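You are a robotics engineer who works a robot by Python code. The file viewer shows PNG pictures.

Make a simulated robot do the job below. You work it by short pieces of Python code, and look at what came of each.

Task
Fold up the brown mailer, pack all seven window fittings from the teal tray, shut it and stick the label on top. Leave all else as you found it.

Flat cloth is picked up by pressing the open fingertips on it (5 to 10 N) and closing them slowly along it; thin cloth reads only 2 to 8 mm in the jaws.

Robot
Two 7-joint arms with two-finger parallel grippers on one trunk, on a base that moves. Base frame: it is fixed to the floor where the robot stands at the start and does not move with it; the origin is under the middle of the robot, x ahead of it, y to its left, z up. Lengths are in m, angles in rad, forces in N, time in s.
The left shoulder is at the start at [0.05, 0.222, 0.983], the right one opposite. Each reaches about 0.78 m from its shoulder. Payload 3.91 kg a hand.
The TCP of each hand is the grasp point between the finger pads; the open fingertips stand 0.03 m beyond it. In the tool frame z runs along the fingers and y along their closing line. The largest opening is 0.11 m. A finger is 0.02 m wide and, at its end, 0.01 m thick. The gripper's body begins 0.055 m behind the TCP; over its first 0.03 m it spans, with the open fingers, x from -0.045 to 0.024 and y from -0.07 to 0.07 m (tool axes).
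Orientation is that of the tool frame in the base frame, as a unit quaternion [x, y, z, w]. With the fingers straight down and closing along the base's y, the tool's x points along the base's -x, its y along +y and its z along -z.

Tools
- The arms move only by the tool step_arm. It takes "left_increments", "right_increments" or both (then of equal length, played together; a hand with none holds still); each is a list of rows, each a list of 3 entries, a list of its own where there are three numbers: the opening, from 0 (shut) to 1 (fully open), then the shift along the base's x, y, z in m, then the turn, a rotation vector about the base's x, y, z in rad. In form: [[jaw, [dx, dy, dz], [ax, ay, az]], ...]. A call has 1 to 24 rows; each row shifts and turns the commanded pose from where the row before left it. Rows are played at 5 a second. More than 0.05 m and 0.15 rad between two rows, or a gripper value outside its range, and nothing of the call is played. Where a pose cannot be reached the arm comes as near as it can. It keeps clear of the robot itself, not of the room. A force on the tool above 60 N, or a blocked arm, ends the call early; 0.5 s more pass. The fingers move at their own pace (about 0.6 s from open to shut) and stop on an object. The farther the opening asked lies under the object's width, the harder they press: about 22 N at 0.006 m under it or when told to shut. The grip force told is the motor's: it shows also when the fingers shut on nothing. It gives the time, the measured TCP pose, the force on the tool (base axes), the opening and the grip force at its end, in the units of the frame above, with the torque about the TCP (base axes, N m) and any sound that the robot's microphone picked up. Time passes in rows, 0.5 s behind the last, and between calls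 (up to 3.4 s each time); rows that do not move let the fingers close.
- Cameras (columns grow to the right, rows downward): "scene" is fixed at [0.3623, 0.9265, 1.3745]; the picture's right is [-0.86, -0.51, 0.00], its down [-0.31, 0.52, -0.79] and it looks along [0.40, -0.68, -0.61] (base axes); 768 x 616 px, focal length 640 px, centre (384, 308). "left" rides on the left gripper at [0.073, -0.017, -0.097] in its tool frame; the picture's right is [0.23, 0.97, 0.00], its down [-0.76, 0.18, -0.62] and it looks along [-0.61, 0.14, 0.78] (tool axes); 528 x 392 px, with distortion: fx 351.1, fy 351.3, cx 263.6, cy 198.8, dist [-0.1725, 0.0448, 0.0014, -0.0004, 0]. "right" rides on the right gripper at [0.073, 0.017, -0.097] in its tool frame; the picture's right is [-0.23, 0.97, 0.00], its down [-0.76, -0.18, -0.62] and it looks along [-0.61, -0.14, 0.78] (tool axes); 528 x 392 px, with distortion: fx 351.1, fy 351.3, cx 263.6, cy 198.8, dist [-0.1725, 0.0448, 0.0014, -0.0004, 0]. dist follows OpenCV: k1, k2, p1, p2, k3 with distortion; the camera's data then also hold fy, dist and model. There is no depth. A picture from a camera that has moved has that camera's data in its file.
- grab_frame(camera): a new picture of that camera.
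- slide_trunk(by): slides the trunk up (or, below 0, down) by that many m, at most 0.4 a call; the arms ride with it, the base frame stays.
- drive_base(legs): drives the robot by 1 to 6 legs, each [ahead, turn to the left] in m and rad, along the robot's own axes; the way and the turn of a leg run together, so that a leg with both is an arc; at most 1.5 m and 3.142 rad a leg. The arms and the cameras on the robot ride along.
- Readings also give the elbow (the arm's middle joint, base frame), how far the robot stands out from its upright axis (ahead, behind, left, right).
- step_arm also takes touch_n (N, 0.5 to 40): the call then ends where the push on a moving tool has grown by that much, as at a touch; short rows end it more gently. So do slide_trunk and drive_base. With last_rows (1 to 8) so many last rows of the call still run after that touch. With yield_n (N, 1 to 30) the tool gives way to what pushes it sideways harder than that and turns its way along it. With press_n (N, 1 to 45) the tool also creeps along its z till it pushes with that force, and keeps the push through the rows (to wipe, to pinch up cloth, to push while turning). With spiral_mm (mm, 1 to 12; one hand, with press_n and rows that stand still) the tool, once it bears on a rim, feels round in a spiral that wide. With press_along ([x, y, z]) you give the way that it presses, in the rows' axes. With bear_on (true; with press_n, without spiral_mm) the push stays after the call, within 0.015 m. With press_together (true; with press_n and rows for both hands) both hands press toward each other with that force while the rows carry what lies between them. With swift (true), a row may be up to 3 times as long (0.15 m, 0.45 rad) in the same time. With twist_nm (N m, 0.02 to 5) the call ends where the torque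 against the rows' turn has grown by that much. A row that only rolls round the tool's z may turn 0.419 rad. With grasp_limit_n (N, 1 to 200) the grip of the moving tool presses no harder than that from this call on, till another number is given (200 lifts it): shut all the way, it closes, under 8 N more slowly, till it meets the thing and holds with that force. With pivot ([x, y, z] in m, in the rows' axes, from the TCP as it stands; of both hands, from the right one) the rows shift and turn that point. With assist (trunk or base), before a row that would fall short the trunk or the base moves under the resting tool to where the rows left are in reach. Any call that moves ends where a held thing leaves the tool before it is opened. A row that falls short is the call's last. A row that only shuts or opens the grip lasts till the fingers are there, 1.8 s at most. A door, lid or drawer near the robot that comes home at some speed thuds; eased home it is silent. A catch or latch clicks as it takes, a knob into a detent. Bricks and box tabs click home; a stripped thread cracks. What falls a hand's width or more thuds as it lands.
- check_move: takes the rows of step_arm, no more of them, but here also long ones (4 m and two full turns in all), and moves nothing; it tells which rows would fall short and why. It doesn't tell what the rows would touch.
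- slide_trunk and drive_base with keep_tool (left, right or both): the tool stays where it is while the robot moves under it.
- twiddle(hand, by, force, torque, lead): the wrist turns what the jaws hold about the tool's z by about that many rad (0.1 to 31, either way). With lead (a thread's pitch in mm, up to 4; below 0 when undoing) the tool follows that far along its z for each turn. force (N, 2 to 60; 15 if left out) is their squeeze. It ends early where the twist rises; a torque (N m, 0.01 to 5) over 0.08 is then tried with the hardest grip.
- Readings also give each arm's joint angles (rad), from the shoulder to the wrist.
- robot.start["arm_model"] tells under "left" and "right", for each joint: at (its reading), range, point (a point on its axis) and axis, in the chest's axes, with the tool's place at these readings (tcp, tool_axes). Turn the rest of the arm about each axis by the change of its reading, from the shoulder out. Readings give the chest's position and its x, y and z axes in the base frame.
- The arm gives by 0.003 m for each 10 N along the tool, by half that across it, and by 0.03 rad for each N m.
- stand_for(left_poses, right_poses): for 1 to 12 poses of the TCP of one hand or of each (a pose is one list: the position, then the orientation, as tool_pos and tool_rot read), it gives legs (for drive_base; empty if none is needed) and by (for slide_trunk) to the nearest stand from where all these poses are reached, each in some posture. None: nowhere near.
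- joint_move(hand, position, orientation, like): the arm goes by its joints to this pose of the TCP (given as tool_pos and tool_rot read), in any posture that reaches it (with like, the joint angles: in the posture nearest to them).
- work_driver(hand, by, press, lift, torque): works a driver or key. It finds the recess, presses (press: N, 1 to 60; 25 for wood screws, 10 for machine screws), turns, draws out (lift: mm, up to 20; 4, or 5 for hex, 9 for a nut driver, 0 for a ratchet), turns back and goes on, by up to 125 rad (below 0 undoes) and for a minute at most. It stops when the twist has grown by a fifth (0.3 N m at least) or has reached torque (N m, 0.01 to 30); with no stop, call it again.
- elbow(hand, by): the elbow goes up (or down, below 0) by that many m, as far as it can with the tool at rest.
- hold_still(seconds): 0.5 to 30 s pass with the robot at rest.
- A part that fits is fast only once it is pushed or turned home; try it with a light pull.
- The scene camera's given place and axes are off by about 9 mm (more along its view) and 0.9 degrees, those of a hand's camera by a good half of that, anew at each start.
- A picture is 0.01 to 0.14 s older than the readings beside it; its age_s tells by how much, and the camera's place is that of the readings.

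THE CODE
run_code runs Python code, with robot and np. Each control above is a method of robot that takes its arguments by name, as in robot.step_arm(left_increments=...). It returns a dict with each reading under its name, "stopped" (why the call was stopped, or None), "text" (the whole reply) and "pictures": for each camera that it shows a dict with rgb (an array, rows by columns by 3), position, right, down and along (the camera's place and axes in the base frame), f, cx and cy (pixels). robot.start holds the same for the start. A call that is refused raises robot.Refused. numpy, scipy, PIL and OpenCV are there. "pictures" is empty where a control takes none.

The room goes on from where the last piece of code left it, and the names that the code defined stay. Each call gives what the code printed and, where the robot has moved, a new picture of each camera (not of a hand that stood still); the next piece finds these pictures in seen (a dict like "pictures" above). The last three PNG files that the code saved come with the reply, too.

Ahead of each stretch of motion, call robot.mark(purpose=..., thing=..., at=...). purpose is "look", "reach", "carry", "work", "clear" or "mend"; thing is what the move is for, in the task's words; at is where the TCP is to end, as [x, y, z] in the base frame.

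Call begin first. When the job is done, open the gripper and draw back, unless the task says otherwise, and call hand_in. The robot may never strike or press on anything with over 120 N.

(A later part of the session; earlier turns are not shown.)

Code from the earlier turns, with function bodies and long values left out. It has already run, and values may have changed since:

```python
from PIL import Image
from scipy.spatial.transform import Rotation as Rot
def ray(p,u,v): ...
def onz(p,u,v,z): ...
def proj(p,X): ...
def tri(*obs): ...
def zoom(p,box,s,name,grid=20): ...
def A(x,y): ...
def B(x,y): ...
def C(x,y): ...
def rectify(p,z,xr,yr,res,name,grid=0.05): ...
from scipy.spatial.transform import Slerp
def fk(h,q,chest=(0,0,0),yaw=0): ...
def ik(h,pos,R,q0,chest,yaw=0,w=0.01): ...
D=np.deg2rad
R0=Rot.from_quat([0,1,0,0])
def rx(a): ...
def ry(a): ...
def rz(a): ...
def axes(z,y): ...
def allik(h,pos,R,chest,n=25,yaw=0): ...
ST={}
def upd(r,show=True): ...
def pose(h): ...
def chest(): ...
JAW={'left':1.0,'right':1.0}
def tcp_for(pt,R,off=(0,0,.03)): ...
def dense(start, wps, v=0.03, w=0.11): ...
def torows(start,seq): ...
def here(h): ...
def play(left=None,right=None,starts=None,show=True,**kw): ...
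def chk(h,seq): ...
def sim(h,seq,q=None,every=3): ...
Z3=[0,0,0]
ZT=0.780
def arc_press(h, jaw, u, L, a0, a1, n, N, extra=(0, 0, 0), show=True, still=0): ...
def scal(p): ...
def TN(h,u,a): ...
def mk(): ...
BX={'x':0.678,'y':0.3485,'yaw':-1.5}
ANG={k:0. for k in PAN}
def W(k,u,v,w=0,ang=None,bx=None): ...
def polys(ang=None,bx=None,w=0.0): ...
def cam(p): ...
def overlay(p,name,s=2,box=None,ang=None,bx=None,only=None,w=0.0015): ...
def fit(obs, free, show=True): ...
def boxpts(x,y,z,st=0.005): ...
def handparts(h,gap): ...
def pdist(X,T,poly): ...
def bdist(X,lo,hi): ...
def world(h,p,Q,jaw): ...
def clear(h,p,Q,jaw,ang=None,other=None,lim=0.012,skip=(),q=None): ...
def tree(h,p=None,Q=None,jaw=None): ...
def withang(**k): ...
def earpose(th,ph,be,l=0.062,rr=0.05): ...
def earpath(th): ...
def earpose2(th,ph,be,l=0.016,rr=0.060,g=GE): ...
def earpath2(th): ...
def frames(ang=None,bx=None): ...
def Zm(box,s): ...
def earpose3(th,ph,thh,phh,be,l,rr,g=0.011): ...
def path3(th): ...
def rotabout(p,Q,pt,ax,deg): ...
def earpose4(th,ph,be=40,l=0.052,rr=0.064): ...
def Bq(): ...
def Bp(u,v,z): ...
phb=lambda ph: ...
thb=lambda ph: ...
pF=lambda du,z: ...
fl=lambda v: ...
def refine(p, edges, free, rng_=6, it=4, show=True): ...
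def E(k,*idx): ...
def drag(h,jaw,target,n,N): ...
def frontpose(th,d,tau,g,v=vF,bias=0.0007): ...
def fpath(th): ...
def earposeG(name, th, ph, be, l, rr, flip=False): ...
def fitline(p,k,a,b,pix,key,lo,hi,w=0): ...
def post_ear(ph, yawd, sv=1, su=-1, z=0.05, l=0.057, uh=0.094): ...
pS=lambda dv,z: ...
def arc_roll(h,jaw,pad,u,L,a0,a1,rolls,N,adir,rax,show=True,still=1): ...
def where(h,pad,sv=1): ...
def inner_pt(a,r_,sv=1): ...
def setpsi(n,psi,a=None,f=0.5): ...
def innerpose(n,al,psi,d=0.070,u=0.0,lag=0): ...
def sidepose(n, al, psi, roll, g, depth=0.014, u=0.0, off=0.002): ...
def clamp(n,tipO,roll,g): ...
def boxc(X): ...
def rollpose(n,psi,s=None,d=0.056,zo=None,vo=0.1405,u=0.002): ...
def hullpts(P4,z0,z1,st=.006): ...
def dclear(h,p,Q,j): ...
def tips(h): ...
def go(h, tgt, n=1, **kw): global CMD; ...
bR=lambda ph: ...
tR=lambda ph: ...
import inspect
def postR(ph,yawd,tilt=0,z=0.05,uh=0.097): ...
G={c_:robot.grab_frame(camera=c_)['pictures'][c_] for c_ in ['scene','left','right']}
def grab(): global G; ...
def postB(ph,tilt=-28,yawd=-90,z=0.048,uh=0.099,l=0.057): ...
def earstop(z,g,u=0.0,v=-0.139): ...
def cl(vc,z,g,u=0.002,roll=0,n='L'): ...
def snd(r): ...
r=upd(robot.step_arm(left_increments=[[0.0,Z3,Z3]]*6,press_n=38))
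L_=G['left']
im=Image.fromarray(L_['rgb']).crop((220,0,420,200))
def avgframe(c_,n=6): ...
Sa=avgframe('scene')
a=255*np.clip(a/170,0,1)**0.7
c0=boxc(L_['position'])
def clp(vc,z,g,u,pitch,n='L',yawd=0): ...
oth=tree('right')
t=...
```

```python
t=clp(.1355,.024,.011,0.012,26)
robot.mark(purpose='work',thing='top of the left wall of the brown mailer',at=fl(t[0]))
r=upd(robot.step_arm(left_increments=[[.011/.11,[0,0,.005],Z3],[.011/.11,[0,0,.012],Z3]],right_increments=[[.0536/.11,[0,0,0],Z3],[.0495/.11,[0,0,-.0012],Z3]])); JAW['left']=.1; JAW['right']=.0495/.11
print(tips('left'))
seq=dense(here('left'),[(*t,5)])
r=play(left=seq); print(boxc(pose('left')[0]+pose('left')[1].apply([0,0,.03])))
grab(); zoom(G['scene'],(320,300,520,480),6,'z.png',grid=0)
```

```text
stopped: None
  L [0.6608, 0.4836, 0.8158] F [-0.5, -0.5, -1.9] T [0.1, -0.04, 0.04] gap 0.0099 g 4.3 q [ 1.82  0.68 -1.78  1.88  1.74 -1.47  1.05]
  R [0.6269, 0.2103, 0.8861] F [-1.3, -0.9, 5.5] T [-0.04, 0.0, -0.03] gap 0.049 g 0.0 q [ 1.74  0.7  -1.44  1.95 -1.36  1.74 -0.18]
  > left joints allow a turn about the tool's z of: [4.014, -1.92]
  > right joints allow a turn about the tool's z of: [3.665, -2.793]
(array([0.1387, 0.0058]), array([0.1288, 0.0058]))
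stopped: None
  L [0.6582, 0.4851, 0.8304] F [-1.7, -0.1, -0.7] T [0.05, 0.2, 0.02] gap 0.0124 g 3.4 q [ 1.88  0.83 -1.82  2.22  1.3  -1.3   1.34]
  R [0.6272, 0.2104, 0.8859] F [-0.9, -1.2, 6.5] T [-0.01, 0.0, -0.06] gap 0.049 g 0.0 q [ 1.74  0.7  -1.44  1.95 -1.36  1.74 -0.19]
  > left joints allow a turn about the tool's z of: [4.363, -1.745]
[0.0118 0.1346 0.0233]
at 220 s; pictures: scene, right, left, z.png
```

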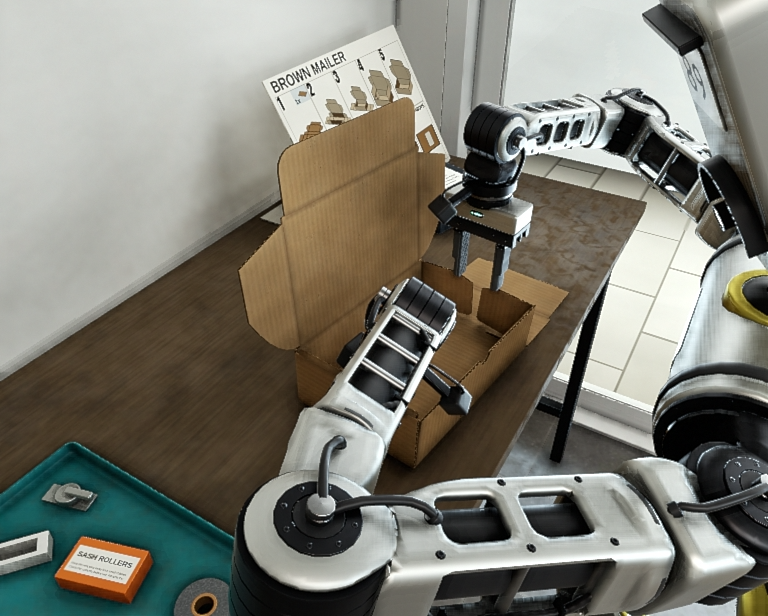

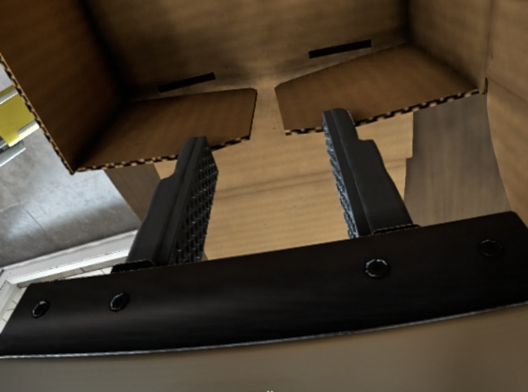

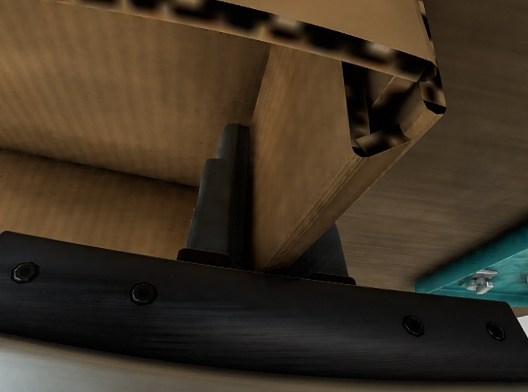

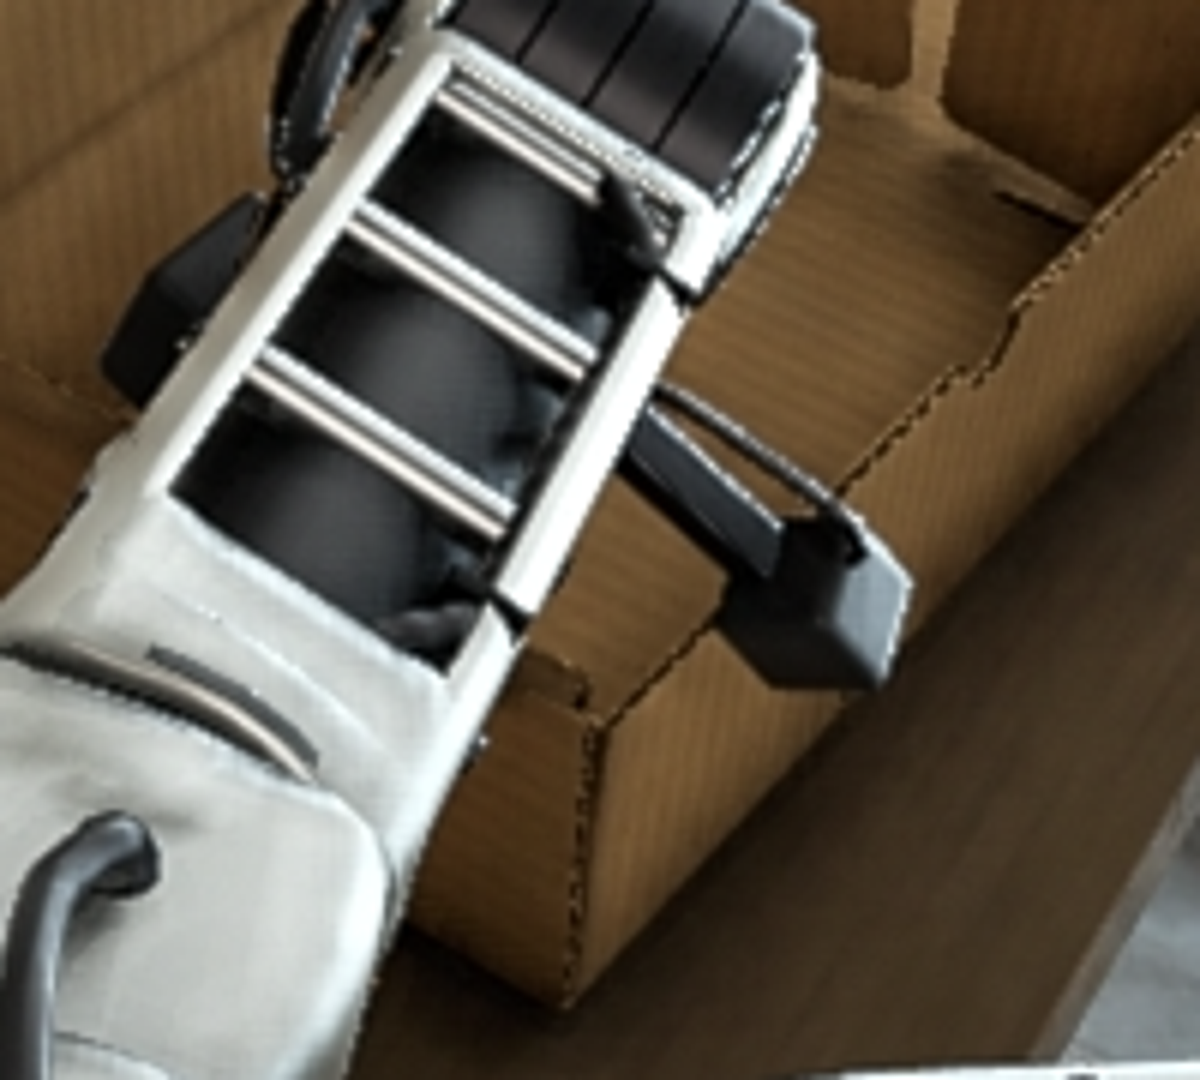

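```python
j=.0055/.11
r=upd(robot.step_arm(left_increments=[[.1,[0,0,-.003],Z3],[j,[0,0,-.003],Z3],[j,[0,0,-.002],Z3]])); JAW['left']=j
print(boxc(pose('left')[0]+pose('left')[1].apply([0,0,.03])))
r=upd(robot.step_arm(left_increments=[[j,Z3,Z3]]*6,press_n=40,press_along=[0,0,-1]))
print(boxc(pose('left')[0]+pose('left')[1].apply([0,0,.03])),snd(r))
grab()
im=Image.fromarray(G['left']['rgb']); im.resize((im.width*2,im.height*2),Image.LANCZOS).save('l.png')
```

```text
stopped: None
  L [0.6592, 0.4864, 0.8241] F [0.1, 3.7, 3.3] T [0.23, 0.28, -0.06] gap 0.0089 g 14.3 q [ 1.87  0.82 -1.82  2.22  1.27 -1.3   1.35]
  R [0.6272, 0.2109, 0.8859] F [1.1, 0.7, 5.6] T [0.03, -0.01, 0.02] gap 0.0493 g 0.1 q [ 1.74  0.7  -1.44  1.95 -1.36  1.74 -0.18]
  > left joints allow a turn about the tool's z of: [4.538, -1.745]
[0.0127 0.1362 0.017 ]
stopped: None
  L [0.659, 0.4865, 0.8204] F [-1.3, 8.6, 36.4] T [0.31, 0.91, -0.02] gap 0.0095 g 12.8 q [ 1.85  0.82 -1.83  2.22  1.25 -1.3   1.36]
  R [0.6271, 0.2108, 0.8865] F [0.0, -1.3, 5.1] T [-0.01, -0.02, -0.02] gap 0.0486 g 0.2 q [ 1.74  0.7  -1.44  1.95 -1.36  1.74 -0.19]
  > left joints allow a turn about the tool's z of: [4.538, -1.745]
  > heard: click, click
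[0.0127 0.1364 0.0134] ['heard: click, click']
at 223 s; pictures: scene, left, l.png
```

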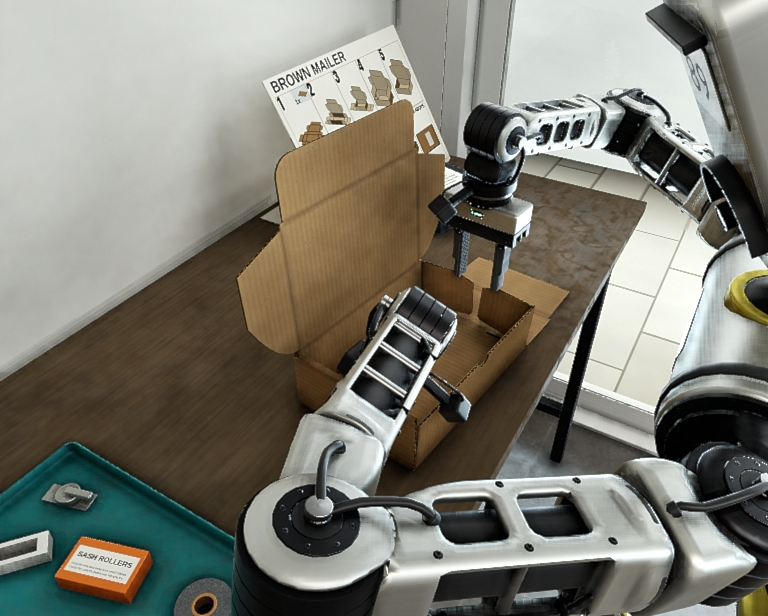

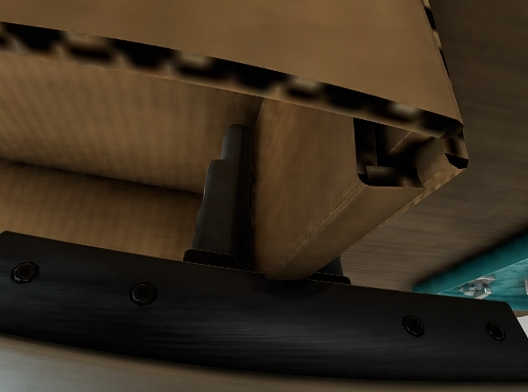

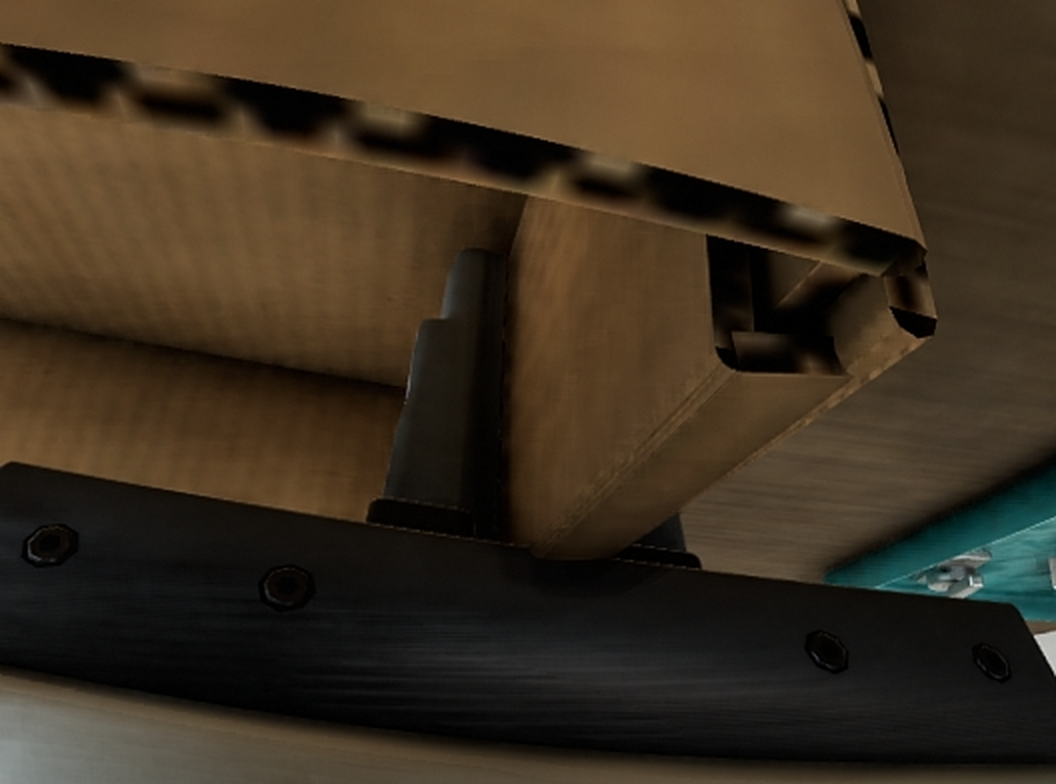

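```python
ANG.update(sideL=90,spineL=85,innerL=95,front=87,back=86.5,earFR=86,earBR=86)
def angR(al,psi,s=None):
    s=min(psi,90) if s is None else s
    return withang(sideR=al,spineR=s,innerR=psi-s)
def pushR(al,psi,tau,g,s=None,d=0.055,u=0.0):
    a=angR(al,psi,s);Q=Bq()*rx(tau)*R0;be=al+psi
    if be<90-tau: return tcp_for(W('innerR',u,-.297,-.0015,a),Q,(0,g/2+.010,.03-(.075-d))),Q,g/.11
    n=Q.inv().apply(frames(a)['innerR'][:3,2]);rr=.003
    c_=np.array([0,g/2+(.010-rr if n[1]>0 else rr),.03-rr])+rr*n
    return tcp_for(W('innerR',u,-.222-d,-.0015,a),Q,c_),Q,g/.11
stages=[(11,0,45,0),(20,0,45,0),(30,0,45,0),(40,0,45,0),(50,0,45,.004),(60,0,44,.016),(70,0,43,.03),(80,0,42,.044),(90,0,40,.056),(92,15,38,.066),(92,30,36,.070),(92,45,34,.072),(92,60,31,.072),(92,75,26,.070),(91,90,18,.068)]
oth=tree('left')
seqW=[pushR(*s_) for s_ in stages]
for st_,s_ in zip(stages,seqW):
    print(st_,boxc(s_[0]).round(3),'outer tip',boxc(s_[0]+s_[1].apply([0,-s_[2]*.055,.03]))[1:].round(3),clear('right',*s_,ang=angR(*st_[:2]),other=oth),dclear('right',*s_) if 0 else '')
pre=(seqW[0][0]+Bq().apply([0,-.028,0]),seqW[0][1],0.0)
p,Q=pose('right')
Qm=Slerp([0,1],Rot.concatenate([Q,pre[1]]))([.55])[0]
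seq=dense(here('right'),[(p+[0,0,.022],Q,JAW['right'],2),(tcp_for(Bp(0,-.26,.085),Qm),Qm,.15),(pre[0]+Bq().apply([0,-.008,.02]),pre[1],0.0),(*pre,2)],v=.035,w=.14)
print(len(seq)); q=sim('right',seq+seqW,every=3); chk('right',seq+seqW)
for s_ in seq: print(clear('right',*s_,other=oth),end=' ')
```

```text
(11, 0, 45, 0) [-0.    -0.309  0.03 ] outer tip [-0.287  0.009] ['f+/innerR 0', 'f+/table 9', 'f-/innerR 10', 'f-/table 2'] 
(20, 0, 45, 0) [-0.    -0.302  0.054] outer tip [-0.281  0.033] ['f+/innerR 0', 'f-/innerR 10'] 
(30, 0, 45, 0) [-0.    -0.291  0.08 ] outer tip [-0.269  0.058] ['f+/innerR 0', 'f-/innerR 10'] 
(40, 0, 45, 0) [ 0.    -0.275  0.103] outer tip [-0.254  0.081] ['f+/innerR 0', 'f-/innerR 10'] 
(50, 0, 45, 0.004) [-0.    -0.256  0.118] outer tip [-0.236  0.095] ['f+/innerR -0'] 
(60, 0, 44, 0.016) [-0.    -0.241  0.129] outer tip [-0.226  0.101] ['f+/innerR -1'] 
(70, 0, 43, 0.03) [-0.    -0.224  0.135] outer tip [-0.215  0.103] ['f+/innerR -1'] 
(80, 0, 42, 0.044) [ 0.    -0.206  0.138] outer tip [-0.202  0.101] ['f+/innerR -1'] 
(90, 0, 40, 0.056) [ 0.    -0.187  0.139] outer tip [-0.189  0.098] ['f+/innerR -1'] 
(92, 15, 38, 0.066) [-0.    -0.17   0.136] outer tip [-0.177  0.092] ['f+/innerR -1'] 
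(92, 30, 36, 0.07) [-0.    -0.156  0.131] outer tip [-0.167  0.086] ['f+/innerR -1'] 
(92, 45, 34, 0.072) [-0.    -0.144  0.122] outer tip [-0.157  0.077] ['f+/innerR -0'] 
(92, 60, 31, 0.072) [-0.    -0.13   0.115] outer tip [-0.145  0.07 ] ['f+/innerR -0', 'f-/earFR 6', 'f-/earBR 5', 'f-/sideR 8', 'f-/spineR 11'] 
(92, 75, 26, 0.07) [-0.    -0.122  0.104] outer tip [-0.14   0.062] ['f+/innerR -1', 'f-/earFR -1', 'f-/earBR -1', 'f-/sideR 3', 'f-/spineR 10'] 
(91, 90, 18, 0.068) [ 0.    -0.118  0.096] outer tip [-0.141  0.057] ['f+/innerR -1', 'f-/earFR -1', 'f-/earBR -1', 'f-/sideR 3', 'f-/spineR 9'] 
17
0 [0.627 0.211 0.898] [ 1.77  0.69 -1.42  1.93 -1.33  1.77 -0.19] 0.0 0.0 elb [ 0.52 -0.05  1.03]
3 [0.622 0.174 0.904] [ 1.74  0.89 -1.35  2.06 -1.36  1.7  -0.5 ] 0.0 0.0 elb [ 0.49 -0.1   1.01]
6 [0.614 0.118 0.897] [ 1.64  1.22 -1.28  2.16 -1.34  1.51 -1.08] 0.0 0.0 elb [ 0.41 -0.15  0.99]
9 [0.608 0.069 0.882] [ 1.54  1.48 -1.29  2.12 -1.19  1.33 -1.76] 0.0 0.0 elb [ 0.33 -0.17  0.98]
12 [0.606 0.033 0.851] [ 1.44  1.58 -1.37  1.97 -0.97  1.24 -2.47] 0.0 0.0 elb [ 0.3  -0.17  0.98]
15 [0.605 0.013 0.82 ] [ 1.37  1.57 -1.45  1.83 -0.83  1.26 -2.92] 0.0 0.0 elb [ 0.31 -0.17  0.97]
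18 [0.61  0.051 0.834] [ 1.4   1.52 -1.42  1.92 -0.86  1.21 -2.78] 0.0 0.0 elb [ 0.32 -0.17  0.97]
21 [0.615 0.096 0.898] [ 1.53  1.43 -1.33  1.98 -0.87  1.27 -2.52] 0.0 0.0 elb [ 0.35 -0.17  0.98]
24 [0.621 0.146 0.918] [ 1.6   1.28 -1.32  2.02 -0.96  1.26 -2.29] 0.0 0.0 elb [ 0.39 -0.16  0.98]
27 [0.626 0.196 0.911] [ 1.66  1.1  -1.36  2.04 -1.1   1.25 -2.08] 0.0 0.0 elb [ 0.44 -0.13  0.99]
30 [0.63  0.23  0.884] [ 1.7   0.91 -1.45  2.03 -1.25  1.31 -1.91] 0.0 0.0 elb [ 0.48 -0.1   1.  ]
31 [0.631 0.234 0.876] [ 1.74  0.82 -1.5   2.   -1.3   1.4  -1.84] 0.0 0.0 elb [ 0.5  -0.08  1.02]
right 32 every row is in reach
['f+/earBR 10', 'f-/earFR 11'] [] [] [] [] [] [] [] [] [] [] [] [] [] [] [] ['f+/table 9', 'f-/table 2']
at 223 s; pictures: scene
```

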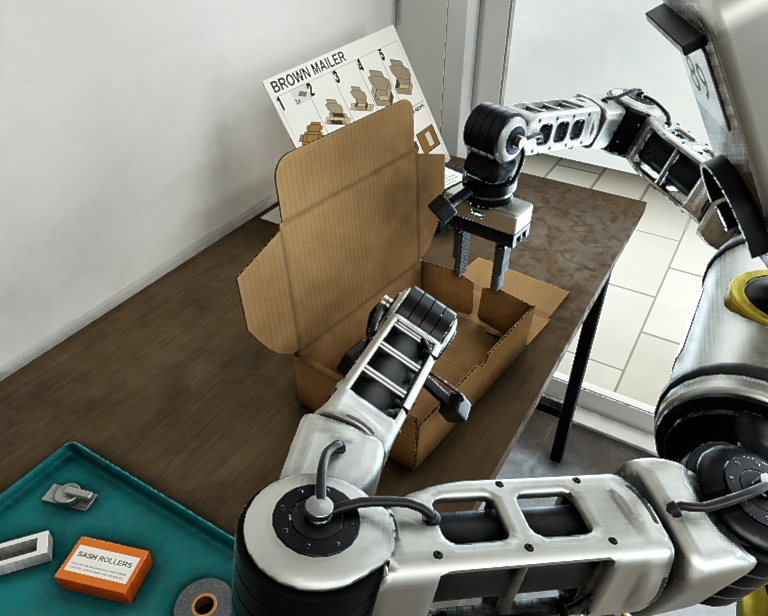

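```python
stages[0]=(12,0,45,0); seqW[0]=pushR(*stages[0])
pre=(seqW[0][0]+Bq().apply([0,-.030,0]),seqW[0][1],0.0)
p,Q=pose('right')
seq=dense(here('right'),[(p+[0,0,.024],Q,JAW['right'],2),(tcp_for(Bp(0,-.265,.095),Qm),Qm,.15),(pre[0]+Bq().apply([0,-.012,.025]),pre[1],0.0),(*pre,2)],v=.035,w=.14)
pL_,QL_=pose('left'); piv=Bp(0,.1405,0); ax=Bq().apply([1,0,0])
def Lroll(th,dz): 
    R_=Rot.from_rotvec(-ax*D(th)); return (piv+R_.apply(pL_-piv)+[0,0,dz],R_*QL_,0.0)
n=len(seq)
sL=[Lroll(0,.006),Lroll(0,.012)]+[Lroll(0,.012)]*(n-8)+[Lroll(t_,.012) for t_ in np.linspace(0,5.5,7)[1:]]
robot.mark(purpose='reach',thing='right wing of the brown mailer',at=fl(pre[0]))
r=play(left=sL,right=seq); CR=seq[-1]; CL=sL[-1]
grab(); print(boxc(pose('right')[0]),boxc(pre[0]))
zoom(G['scene'],(380,200,620,440),5,'z.png',grid=0)
```

```text
stopped: None
  L [0.6599, 0.4902, 0.8197] F [-1.0, 1.5, 9.6] T [0.28, 0.4, -0.02] gap 0.0091 g 22.1 q [ 1.82  0.9  -1.8   2.24  1.26 -1.22  1.32]
  R [0.6057, 0.0138, 0.8096] F [-0.2, 0.3, -0.2] T [0.03, 0.01, 0.01] gap 0.0002 g 17.1 q [ 1.26  1.57 -1.37  1.83 -0.83  1.24 -2.95]
  > left joints allow a turn about the tool's z of: [4.538, -1.745]
  > right joints allow a turn about the tool's z of: [5.934, 0.0]
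[ 0.0001 -0.3394  0.0296] [-0.     -0.338   0.0331]
at 227 s; pictures: scene, right, left, z.png
```

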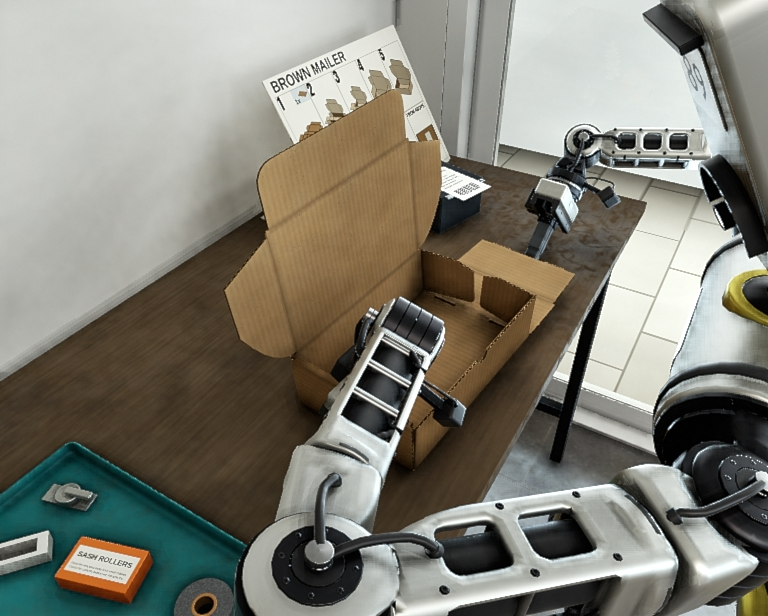

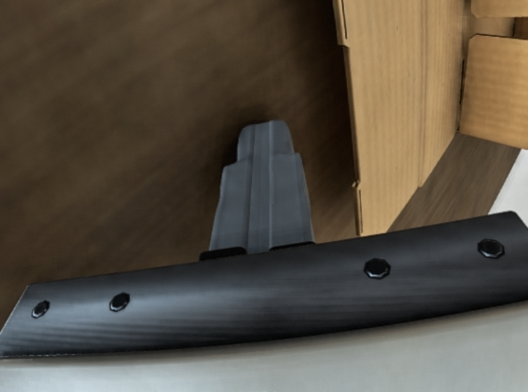

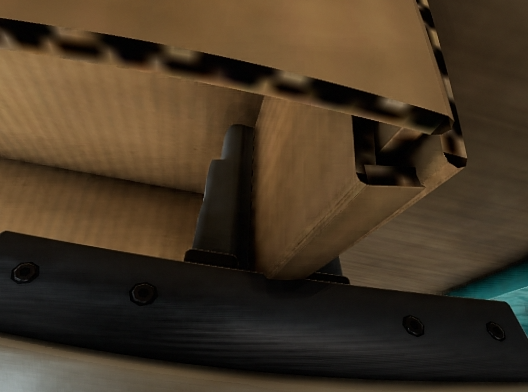

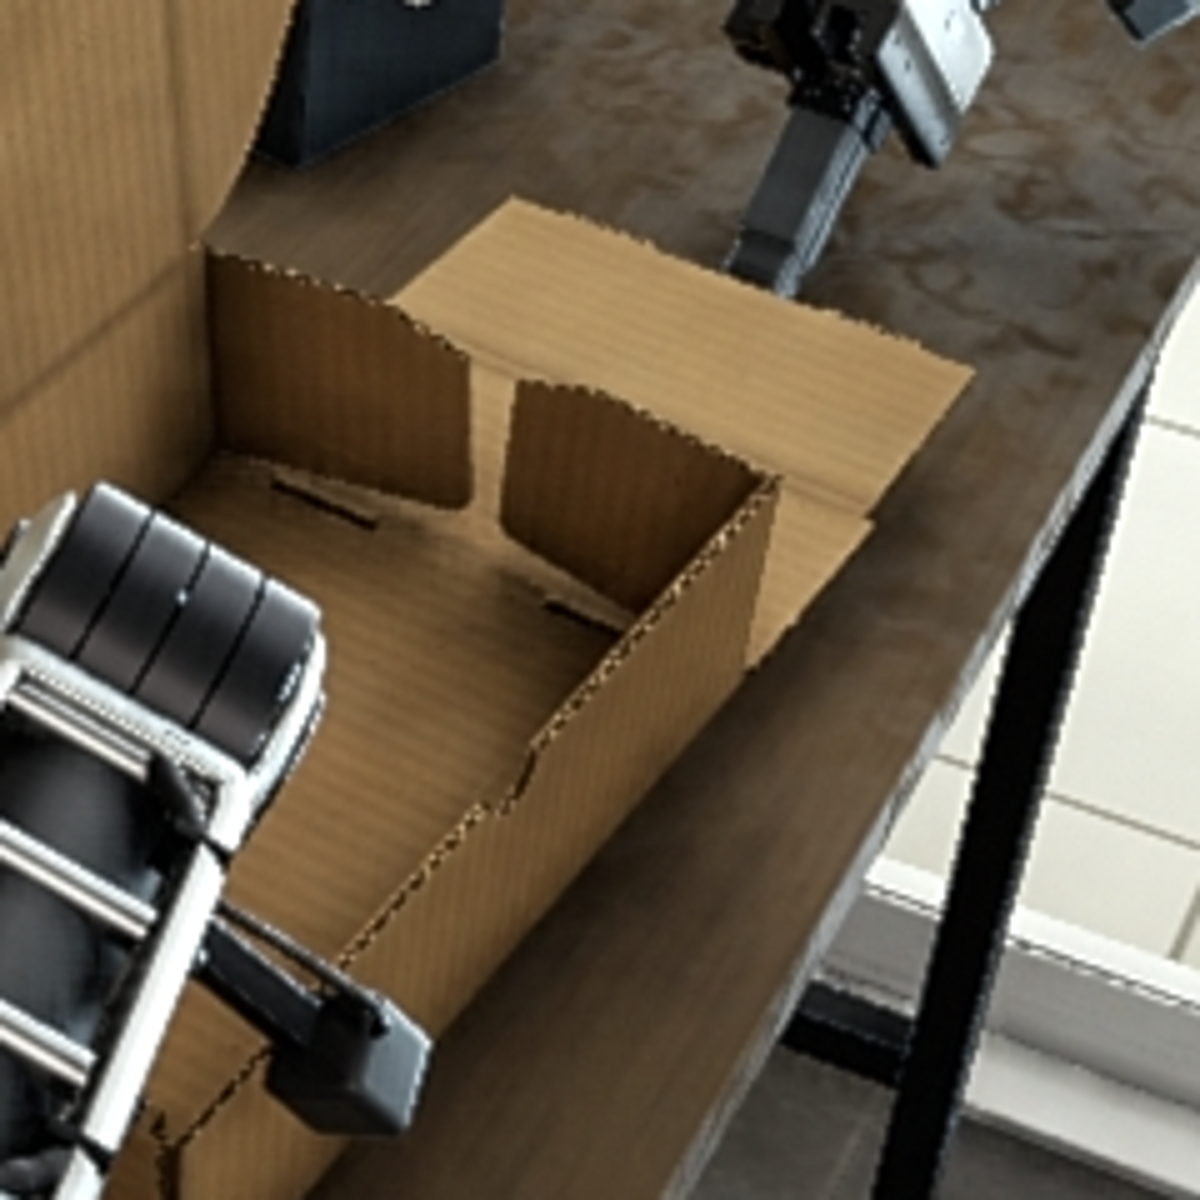

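```python
def onv(p,px,v0):
    c0=boxc(p['position']);X=boxc(onz(p,px[0],px[1],ZT) if onz.__code__.co_argcount==4 else onz(p,px,ZT));d=X-c0;return c0+d*(v0-c0[1])/d[1]
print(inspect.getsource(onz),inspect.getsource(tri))
z=Zm((380,200),5)
print(onv(cam(G['scene']),z(975,372),-.296),onv(cam(G['scene']),z(513,195),-.296))
print(onv(G['right'],(345,45),-.296),onv(G['right'],(357,183),-.296))
print(boxc(tri([(cam(G['scene']),z(513,195)),(G['right'],(362,234))])[0]) if 0 else '')
```

```text
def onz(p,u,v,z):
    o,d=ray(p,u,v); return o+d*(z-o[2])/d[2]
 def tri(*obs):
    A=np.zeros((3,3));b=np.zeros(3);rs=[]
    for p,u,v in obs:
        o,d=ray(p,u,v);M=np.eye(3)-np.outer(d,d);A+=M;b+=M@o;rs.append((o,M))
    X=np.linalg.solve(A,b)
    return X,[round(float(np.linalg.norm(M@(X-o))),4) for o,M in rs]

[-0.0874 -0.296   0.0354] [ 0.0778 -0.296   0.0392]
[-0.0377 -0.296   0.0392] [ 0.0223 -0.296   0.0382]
at 227 s; pictures: none, as the robot has not moved
```

```python
U=-0.004
seq=dense(here('right'),[(*pushR(11.5,0,45,0,u=U),3)])+[pushR(a_,0,45,0,u=U) for a_ in (12,14,17,21,26,32,39,45)]
sL=[CL]*3+[Lroll(t_,dz) for t_,dz in ((4,.012),(2.5,.011),(1,.010),(-.3,.008),(-1,.007))]
robot.mark(purpose='work',thing='right side wall of the brown mailer',at=fl(seq[-1][0]))
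r=play(left=sL,right=seq,starts={'left':CL}); CR=seq[-1]; CL=sL[-1]
grab(); ANG.update(sideR=45)
overlay(G['scene'],'o.png',s=4,box=(380,180,620,440))
```

```text
stopped: None
  L [0.6596, 0.4854, 0.8196] F [-0.1, 5.6, 21.3] T [-0.08, 0.65, -0.15] gap 0.0091 g 21.9 q [ 1.83  0.82 -1.82  2.23  1.23 -1.3   1.35]
  R [0.611, 0.0901, 0.8919] F [0.3, -1.4, 0.3] T [-0.03, -0.03, -0.04] gap 0.0002 g 17.4 q [ 1.38  1.45 -1.22  1.99 -0.89  1.26 -2.54]
  > left joints allow a turn about the tool's z of: [4.538, -1.745]
  > right joints allow a turn about the tool's z of: [5.585, -0.349]
at 230 s; pictures: scene, right, left, o.png
```

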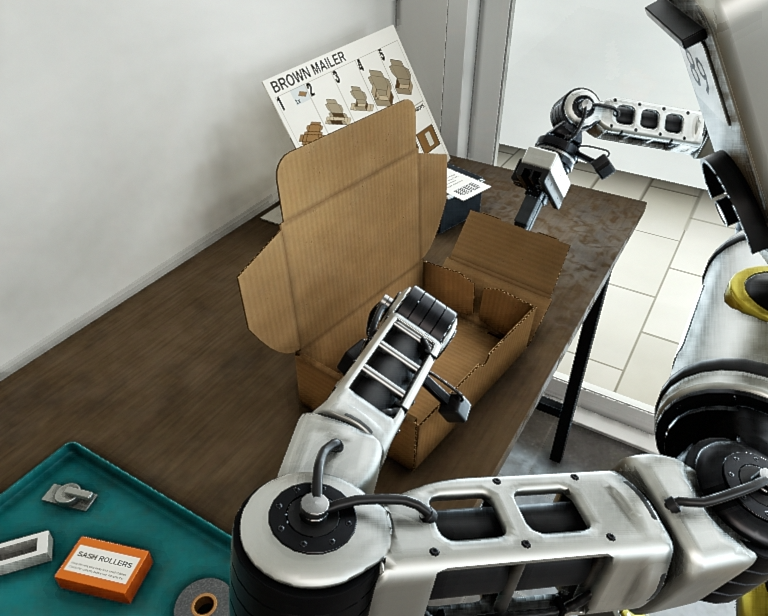

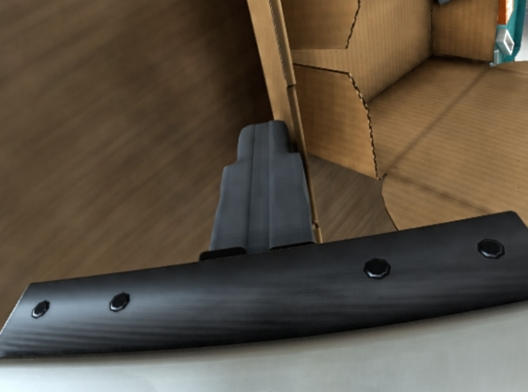

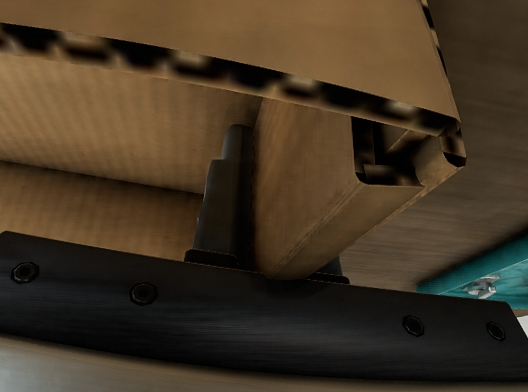

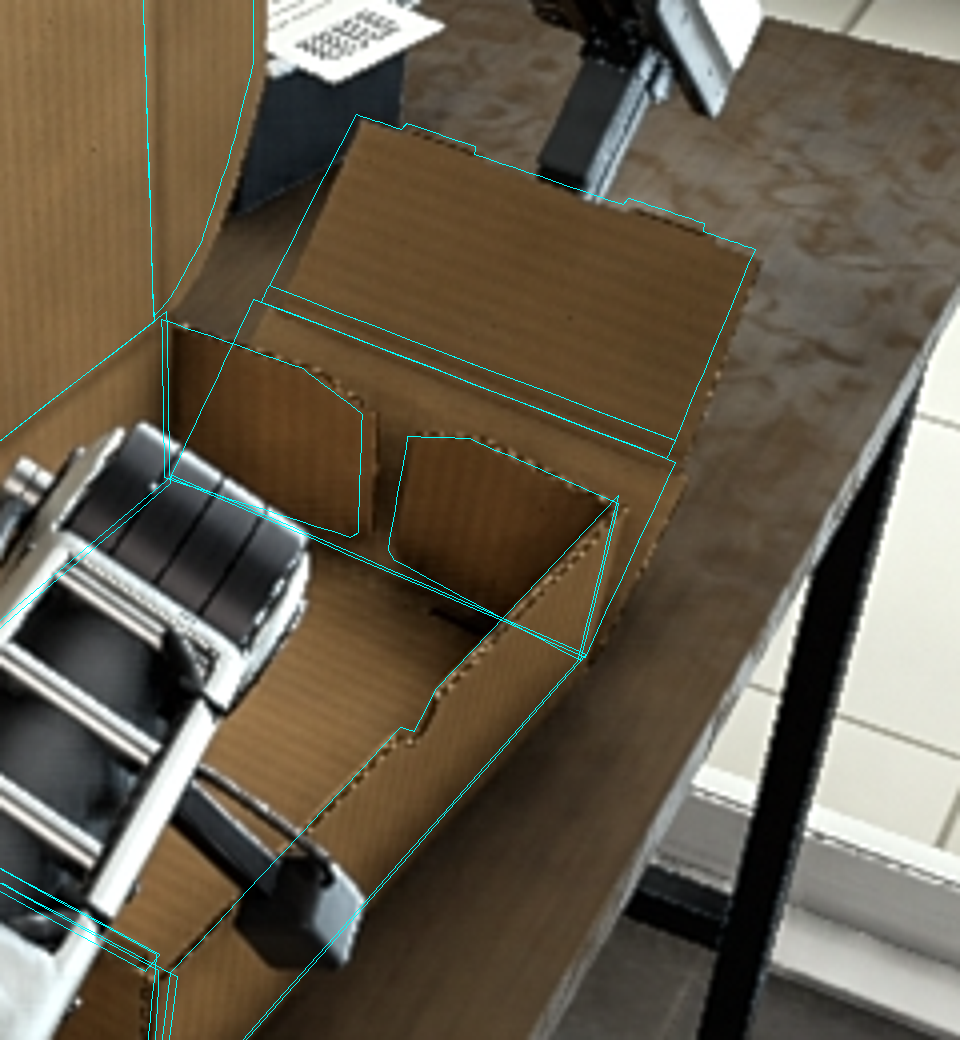

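```python
z=Zm((380,180),4); S_=G['scene']; b0=dict(BX)
fit([(S_,'front',(-.1655,-.1345,0),z(623,506)),(S_,'back',(.1675,-.1345,0),z(174,322)),(S_,'innerR',(-.083,-.297),z(762,262)),(S_,'innerR',(.083,-.297),z(362,122)),(S_,'front',(-.1655,.1345,0),z(165,977)),(S_,'front',(-.1555,0,0),z(410,740)),(S_,'sideL',(-.0895,.138,-.0015),(414.5,468.5))],['x','y','yaw','sideR'])
print(b0)
BX['y']-=0.0015; BX['x']+=0.001
print(boxc(pose('left')[0]+pose('left')[1].apply([0,0,.03])))
stages=[(53,0,45,.004),(61,0,44,.016),(69,0,43,.03),(77,0,42,.044),(85,0,41,.054),(91,3,40,.060),(92,13,38,.066),(92,23,37,.069),(92,33,36,.070),(92,45,34,.072)]
seq=[pushR(*s_,u=0.0) for s_ in stages]
r=play(right=seq,starts={'right':CR}); CR=seq[-1]
grab(); ANG.update(angR(92,45))
overlay(G['scene'],'o.png',s=4,box=(380,180,620,440))
overlay(G['right'],'o2.png',s=2)
```

```text
{'x': np.float64(0.6439), 'y': np.float64(0.3526), 'yaw': np.float64(-7.2001), 'sideR': np.float64(43.6668)} res [ 0.3 -0.7 -1.6 -2.4  0.2 -0.9  1.1 -0.2  0.1  0.5  1.3 -0.3 -1.3  1.7]
{'x': 0.644, 'y': 0.351, 'yaw': -6.5, 'z': 0, 'roll': 0, 'pitch': 0}
[0.0109 0.1352 0.0126]
stopped: None
  L [0.6595, 0.4854, 0.8196] F [-0.2, 5.1, 19.5] T [-0.03, 0.6, -0.18] gap 0.0091 g 21.7 q [ 1.83  0.82 -1.83  2.23  1.23 -1.3   1.36]
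  R [0.627, 0.209, 0.9032] F [1.0, -2.6, 1.0] T [0.03, -0.03, 0.0] gap 0.0714 g 0.0 q [ 1.6   1.06 -1.33  2.08 -1.2   1.25 -1.99]
  > right joints allow a turn about the tool's z of: [5.411, -1.047]
at 232 s; pictures: scene, right, o.png, o2.png
```

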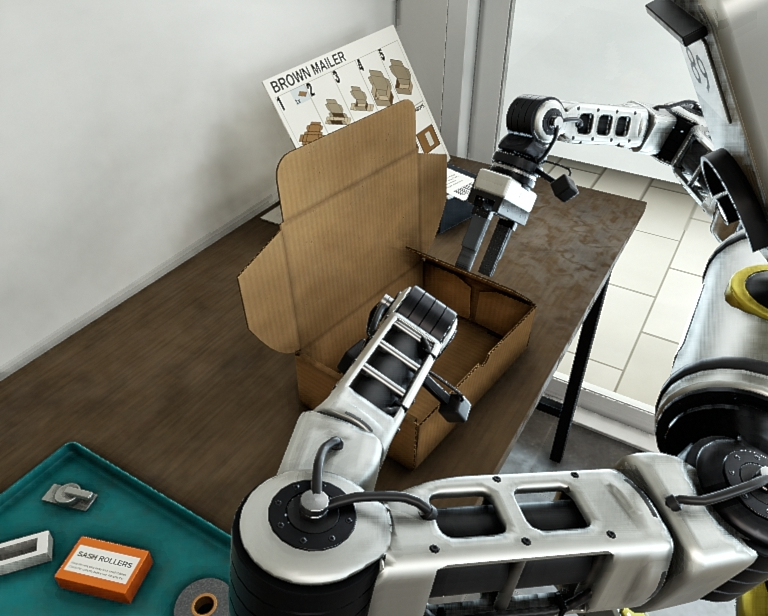

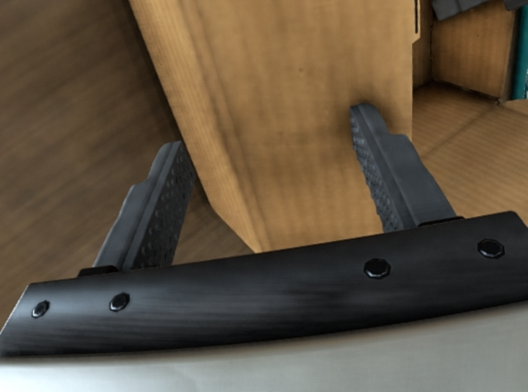

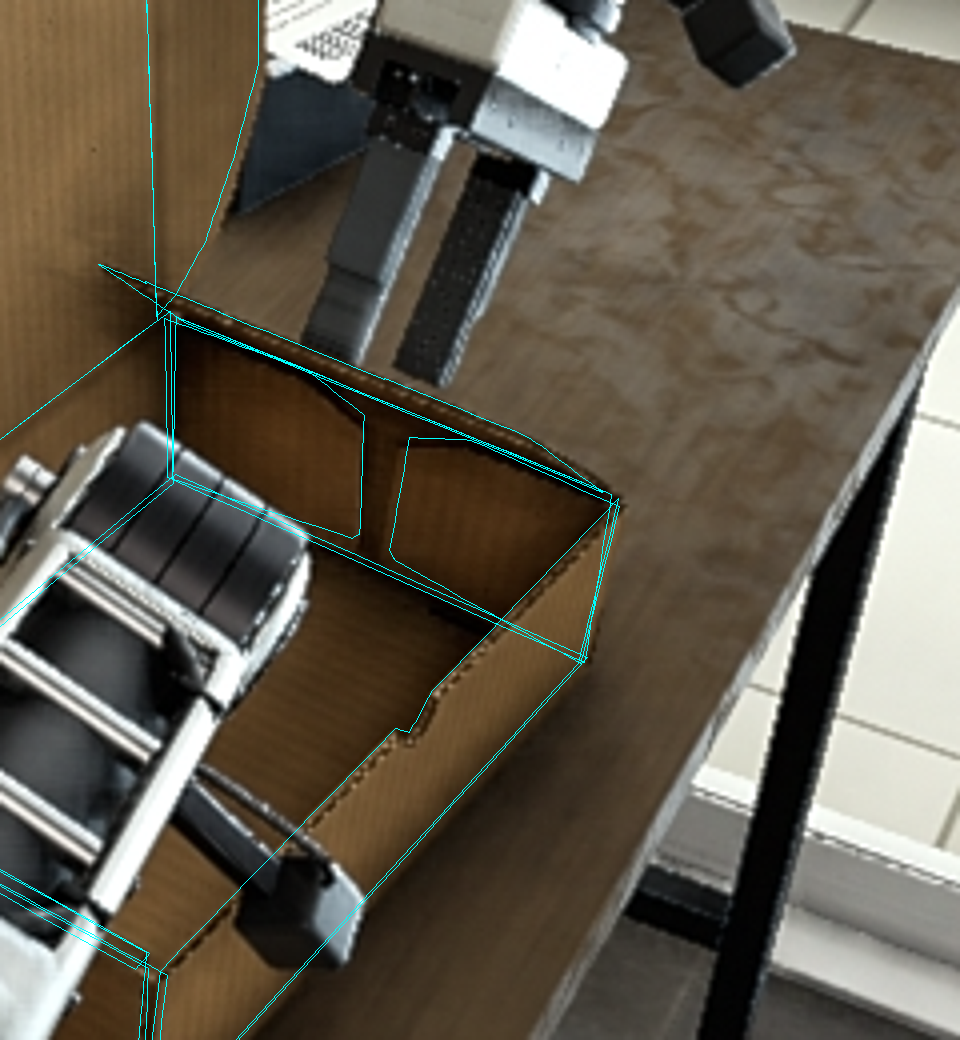

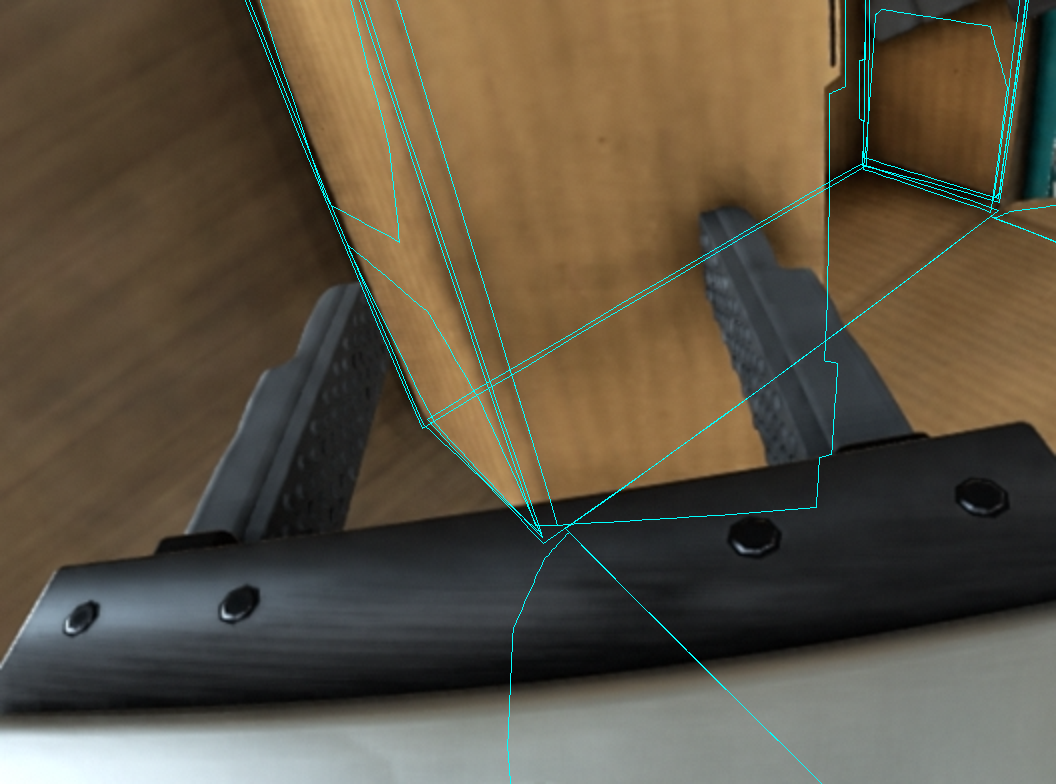

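```python
ps=[56,67,78,89,100,110,120,130,140,150,160]
seq=[rollpose('R',p_,s=min(p_,75),d=.055,vo=np.interp(p_,[56,78,100],[.149,.143,.1405]),zo=np.interp(p_,[56,90,120,150,160],[.072,.058,.044,.030,.026]),u=0.0) for p_ in ps]
oth=tree('left')
for p_,s_ in zip(ps,seq): print(p_,round(s_[2]*.11,4),round(np.degrees((s_[1]*(Bq()*R0).inv()).magnitude())),clear('right',*s_,ang=angR(90,p_,min(p_,75)),other=oth,skip=('innerR','sideR','earFR','earBR','spineR')))
robot.mark(purpose='work',thing='right inner wall of the brown mailer',at=fl(seq[-1][0]))
CMD=CR
r=go('right',seq[:6]); CR=CMD; CMD=None
print(ST['right_wrist_torque'],snd(r))
grab(); ANG.update(angR(90,110,75))
overlay(G['scene'],'o.png',s=4,box=(380,180,620,440))
```

```text
56 0.0748 35 []
67 0.0742 30 []
78 0.0719 25 []
89 0.0699 20 []
100 0.0664 17 []
110 0.0631 13 []
120 0.0585 10 []
130 0.0528 7 []
140 0.046 6 []
150 0.0382 5 []
160 0.0296 6 []
tips [-0.1393  0.0506] [-0.0777  0.0652] F [1.2 0.7 1.1] g 0.0  []
[0.05, -0.03, -0.05] []
at 234 s; pictures: scene, right, o.png
```

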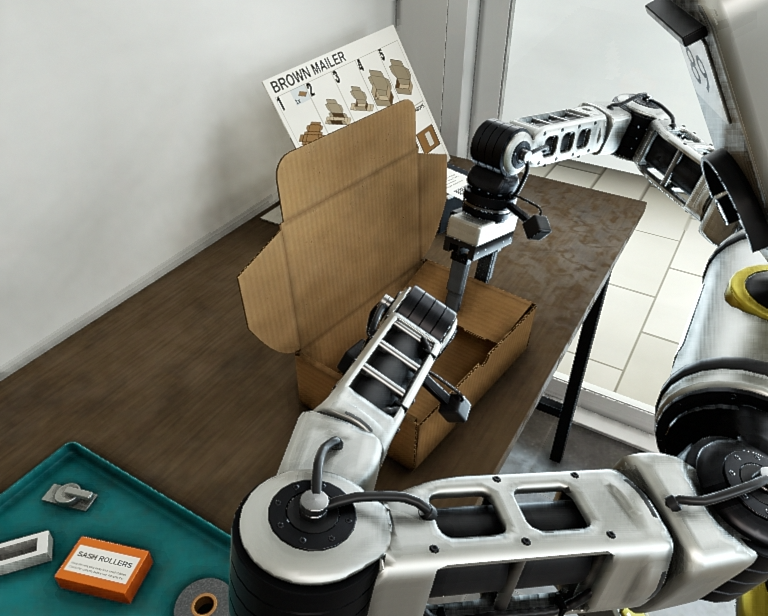

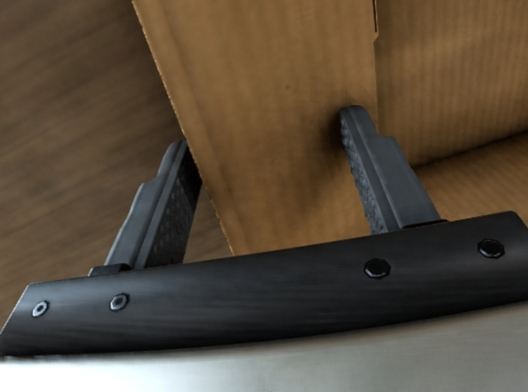

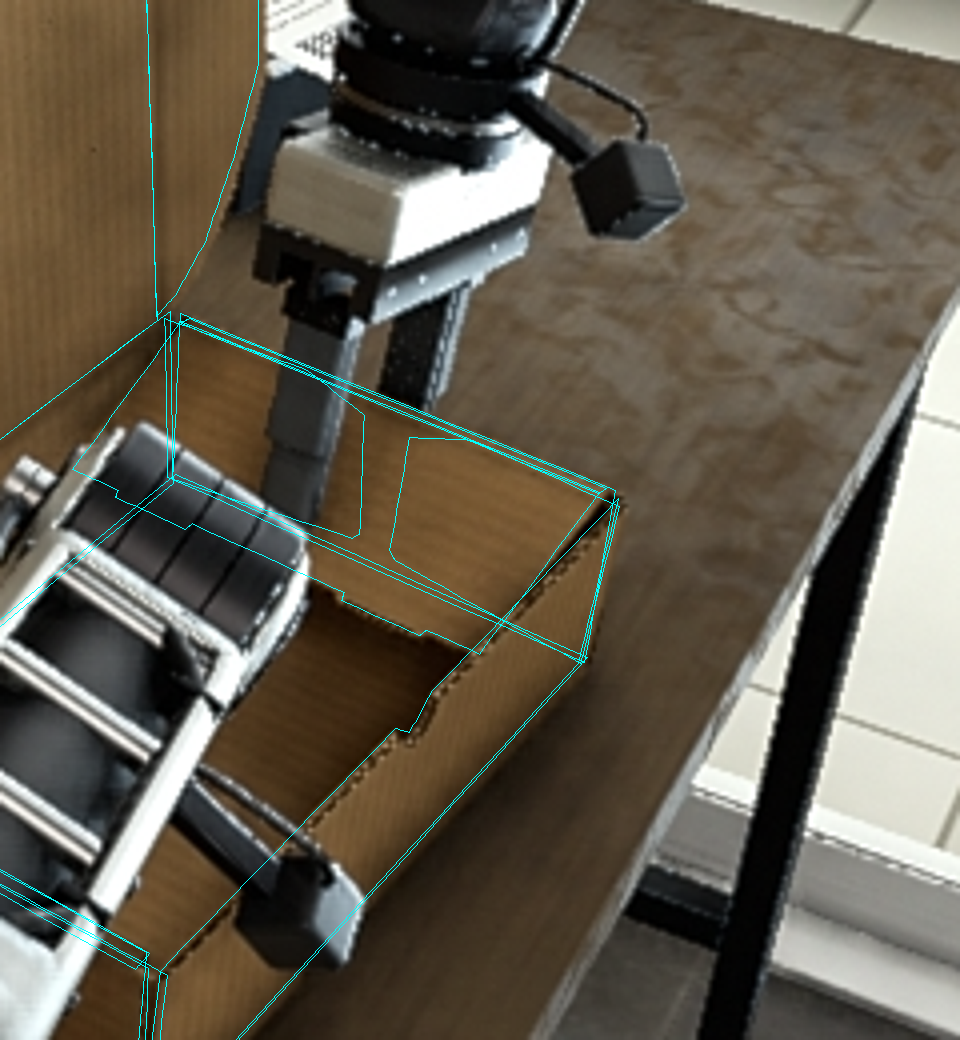

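```python
ps=[120,130,140,150,160]
seq=[rollpose('R',p_,s=80,d=.053,vo=.1405,zo=np.interp(p_,[90,120,150,160],[.058,.044,.030,.026]),u=0.0) for p_ in ps]
CMD=CR
r=go('right',seq,touch_n=20); CR=CMD; CMD=None
print(ST['right_wrist_torque'],ST['right_finger_gap'],snd(r))
grab(); ANG.update(angR(90,160,80))
overlay(G['scene'],'o.png',s=4,box=(380,180,620,440))
```

```text
tips [-0.1402  0.0312] [-0.1084  0.0358] F [-0.4  2.2  2. ] g 0.7 stopped in row 7 (right hand): the held thing left the tool; the commanded pose is now the measured one []
[0.06, 0.01, 0.02] 0.0322 ['stopped in row 7 (right hand): the held thing left the tool; the commanded pose is now the measured one']
at 236 s; pictures: scene, right, o.png
```

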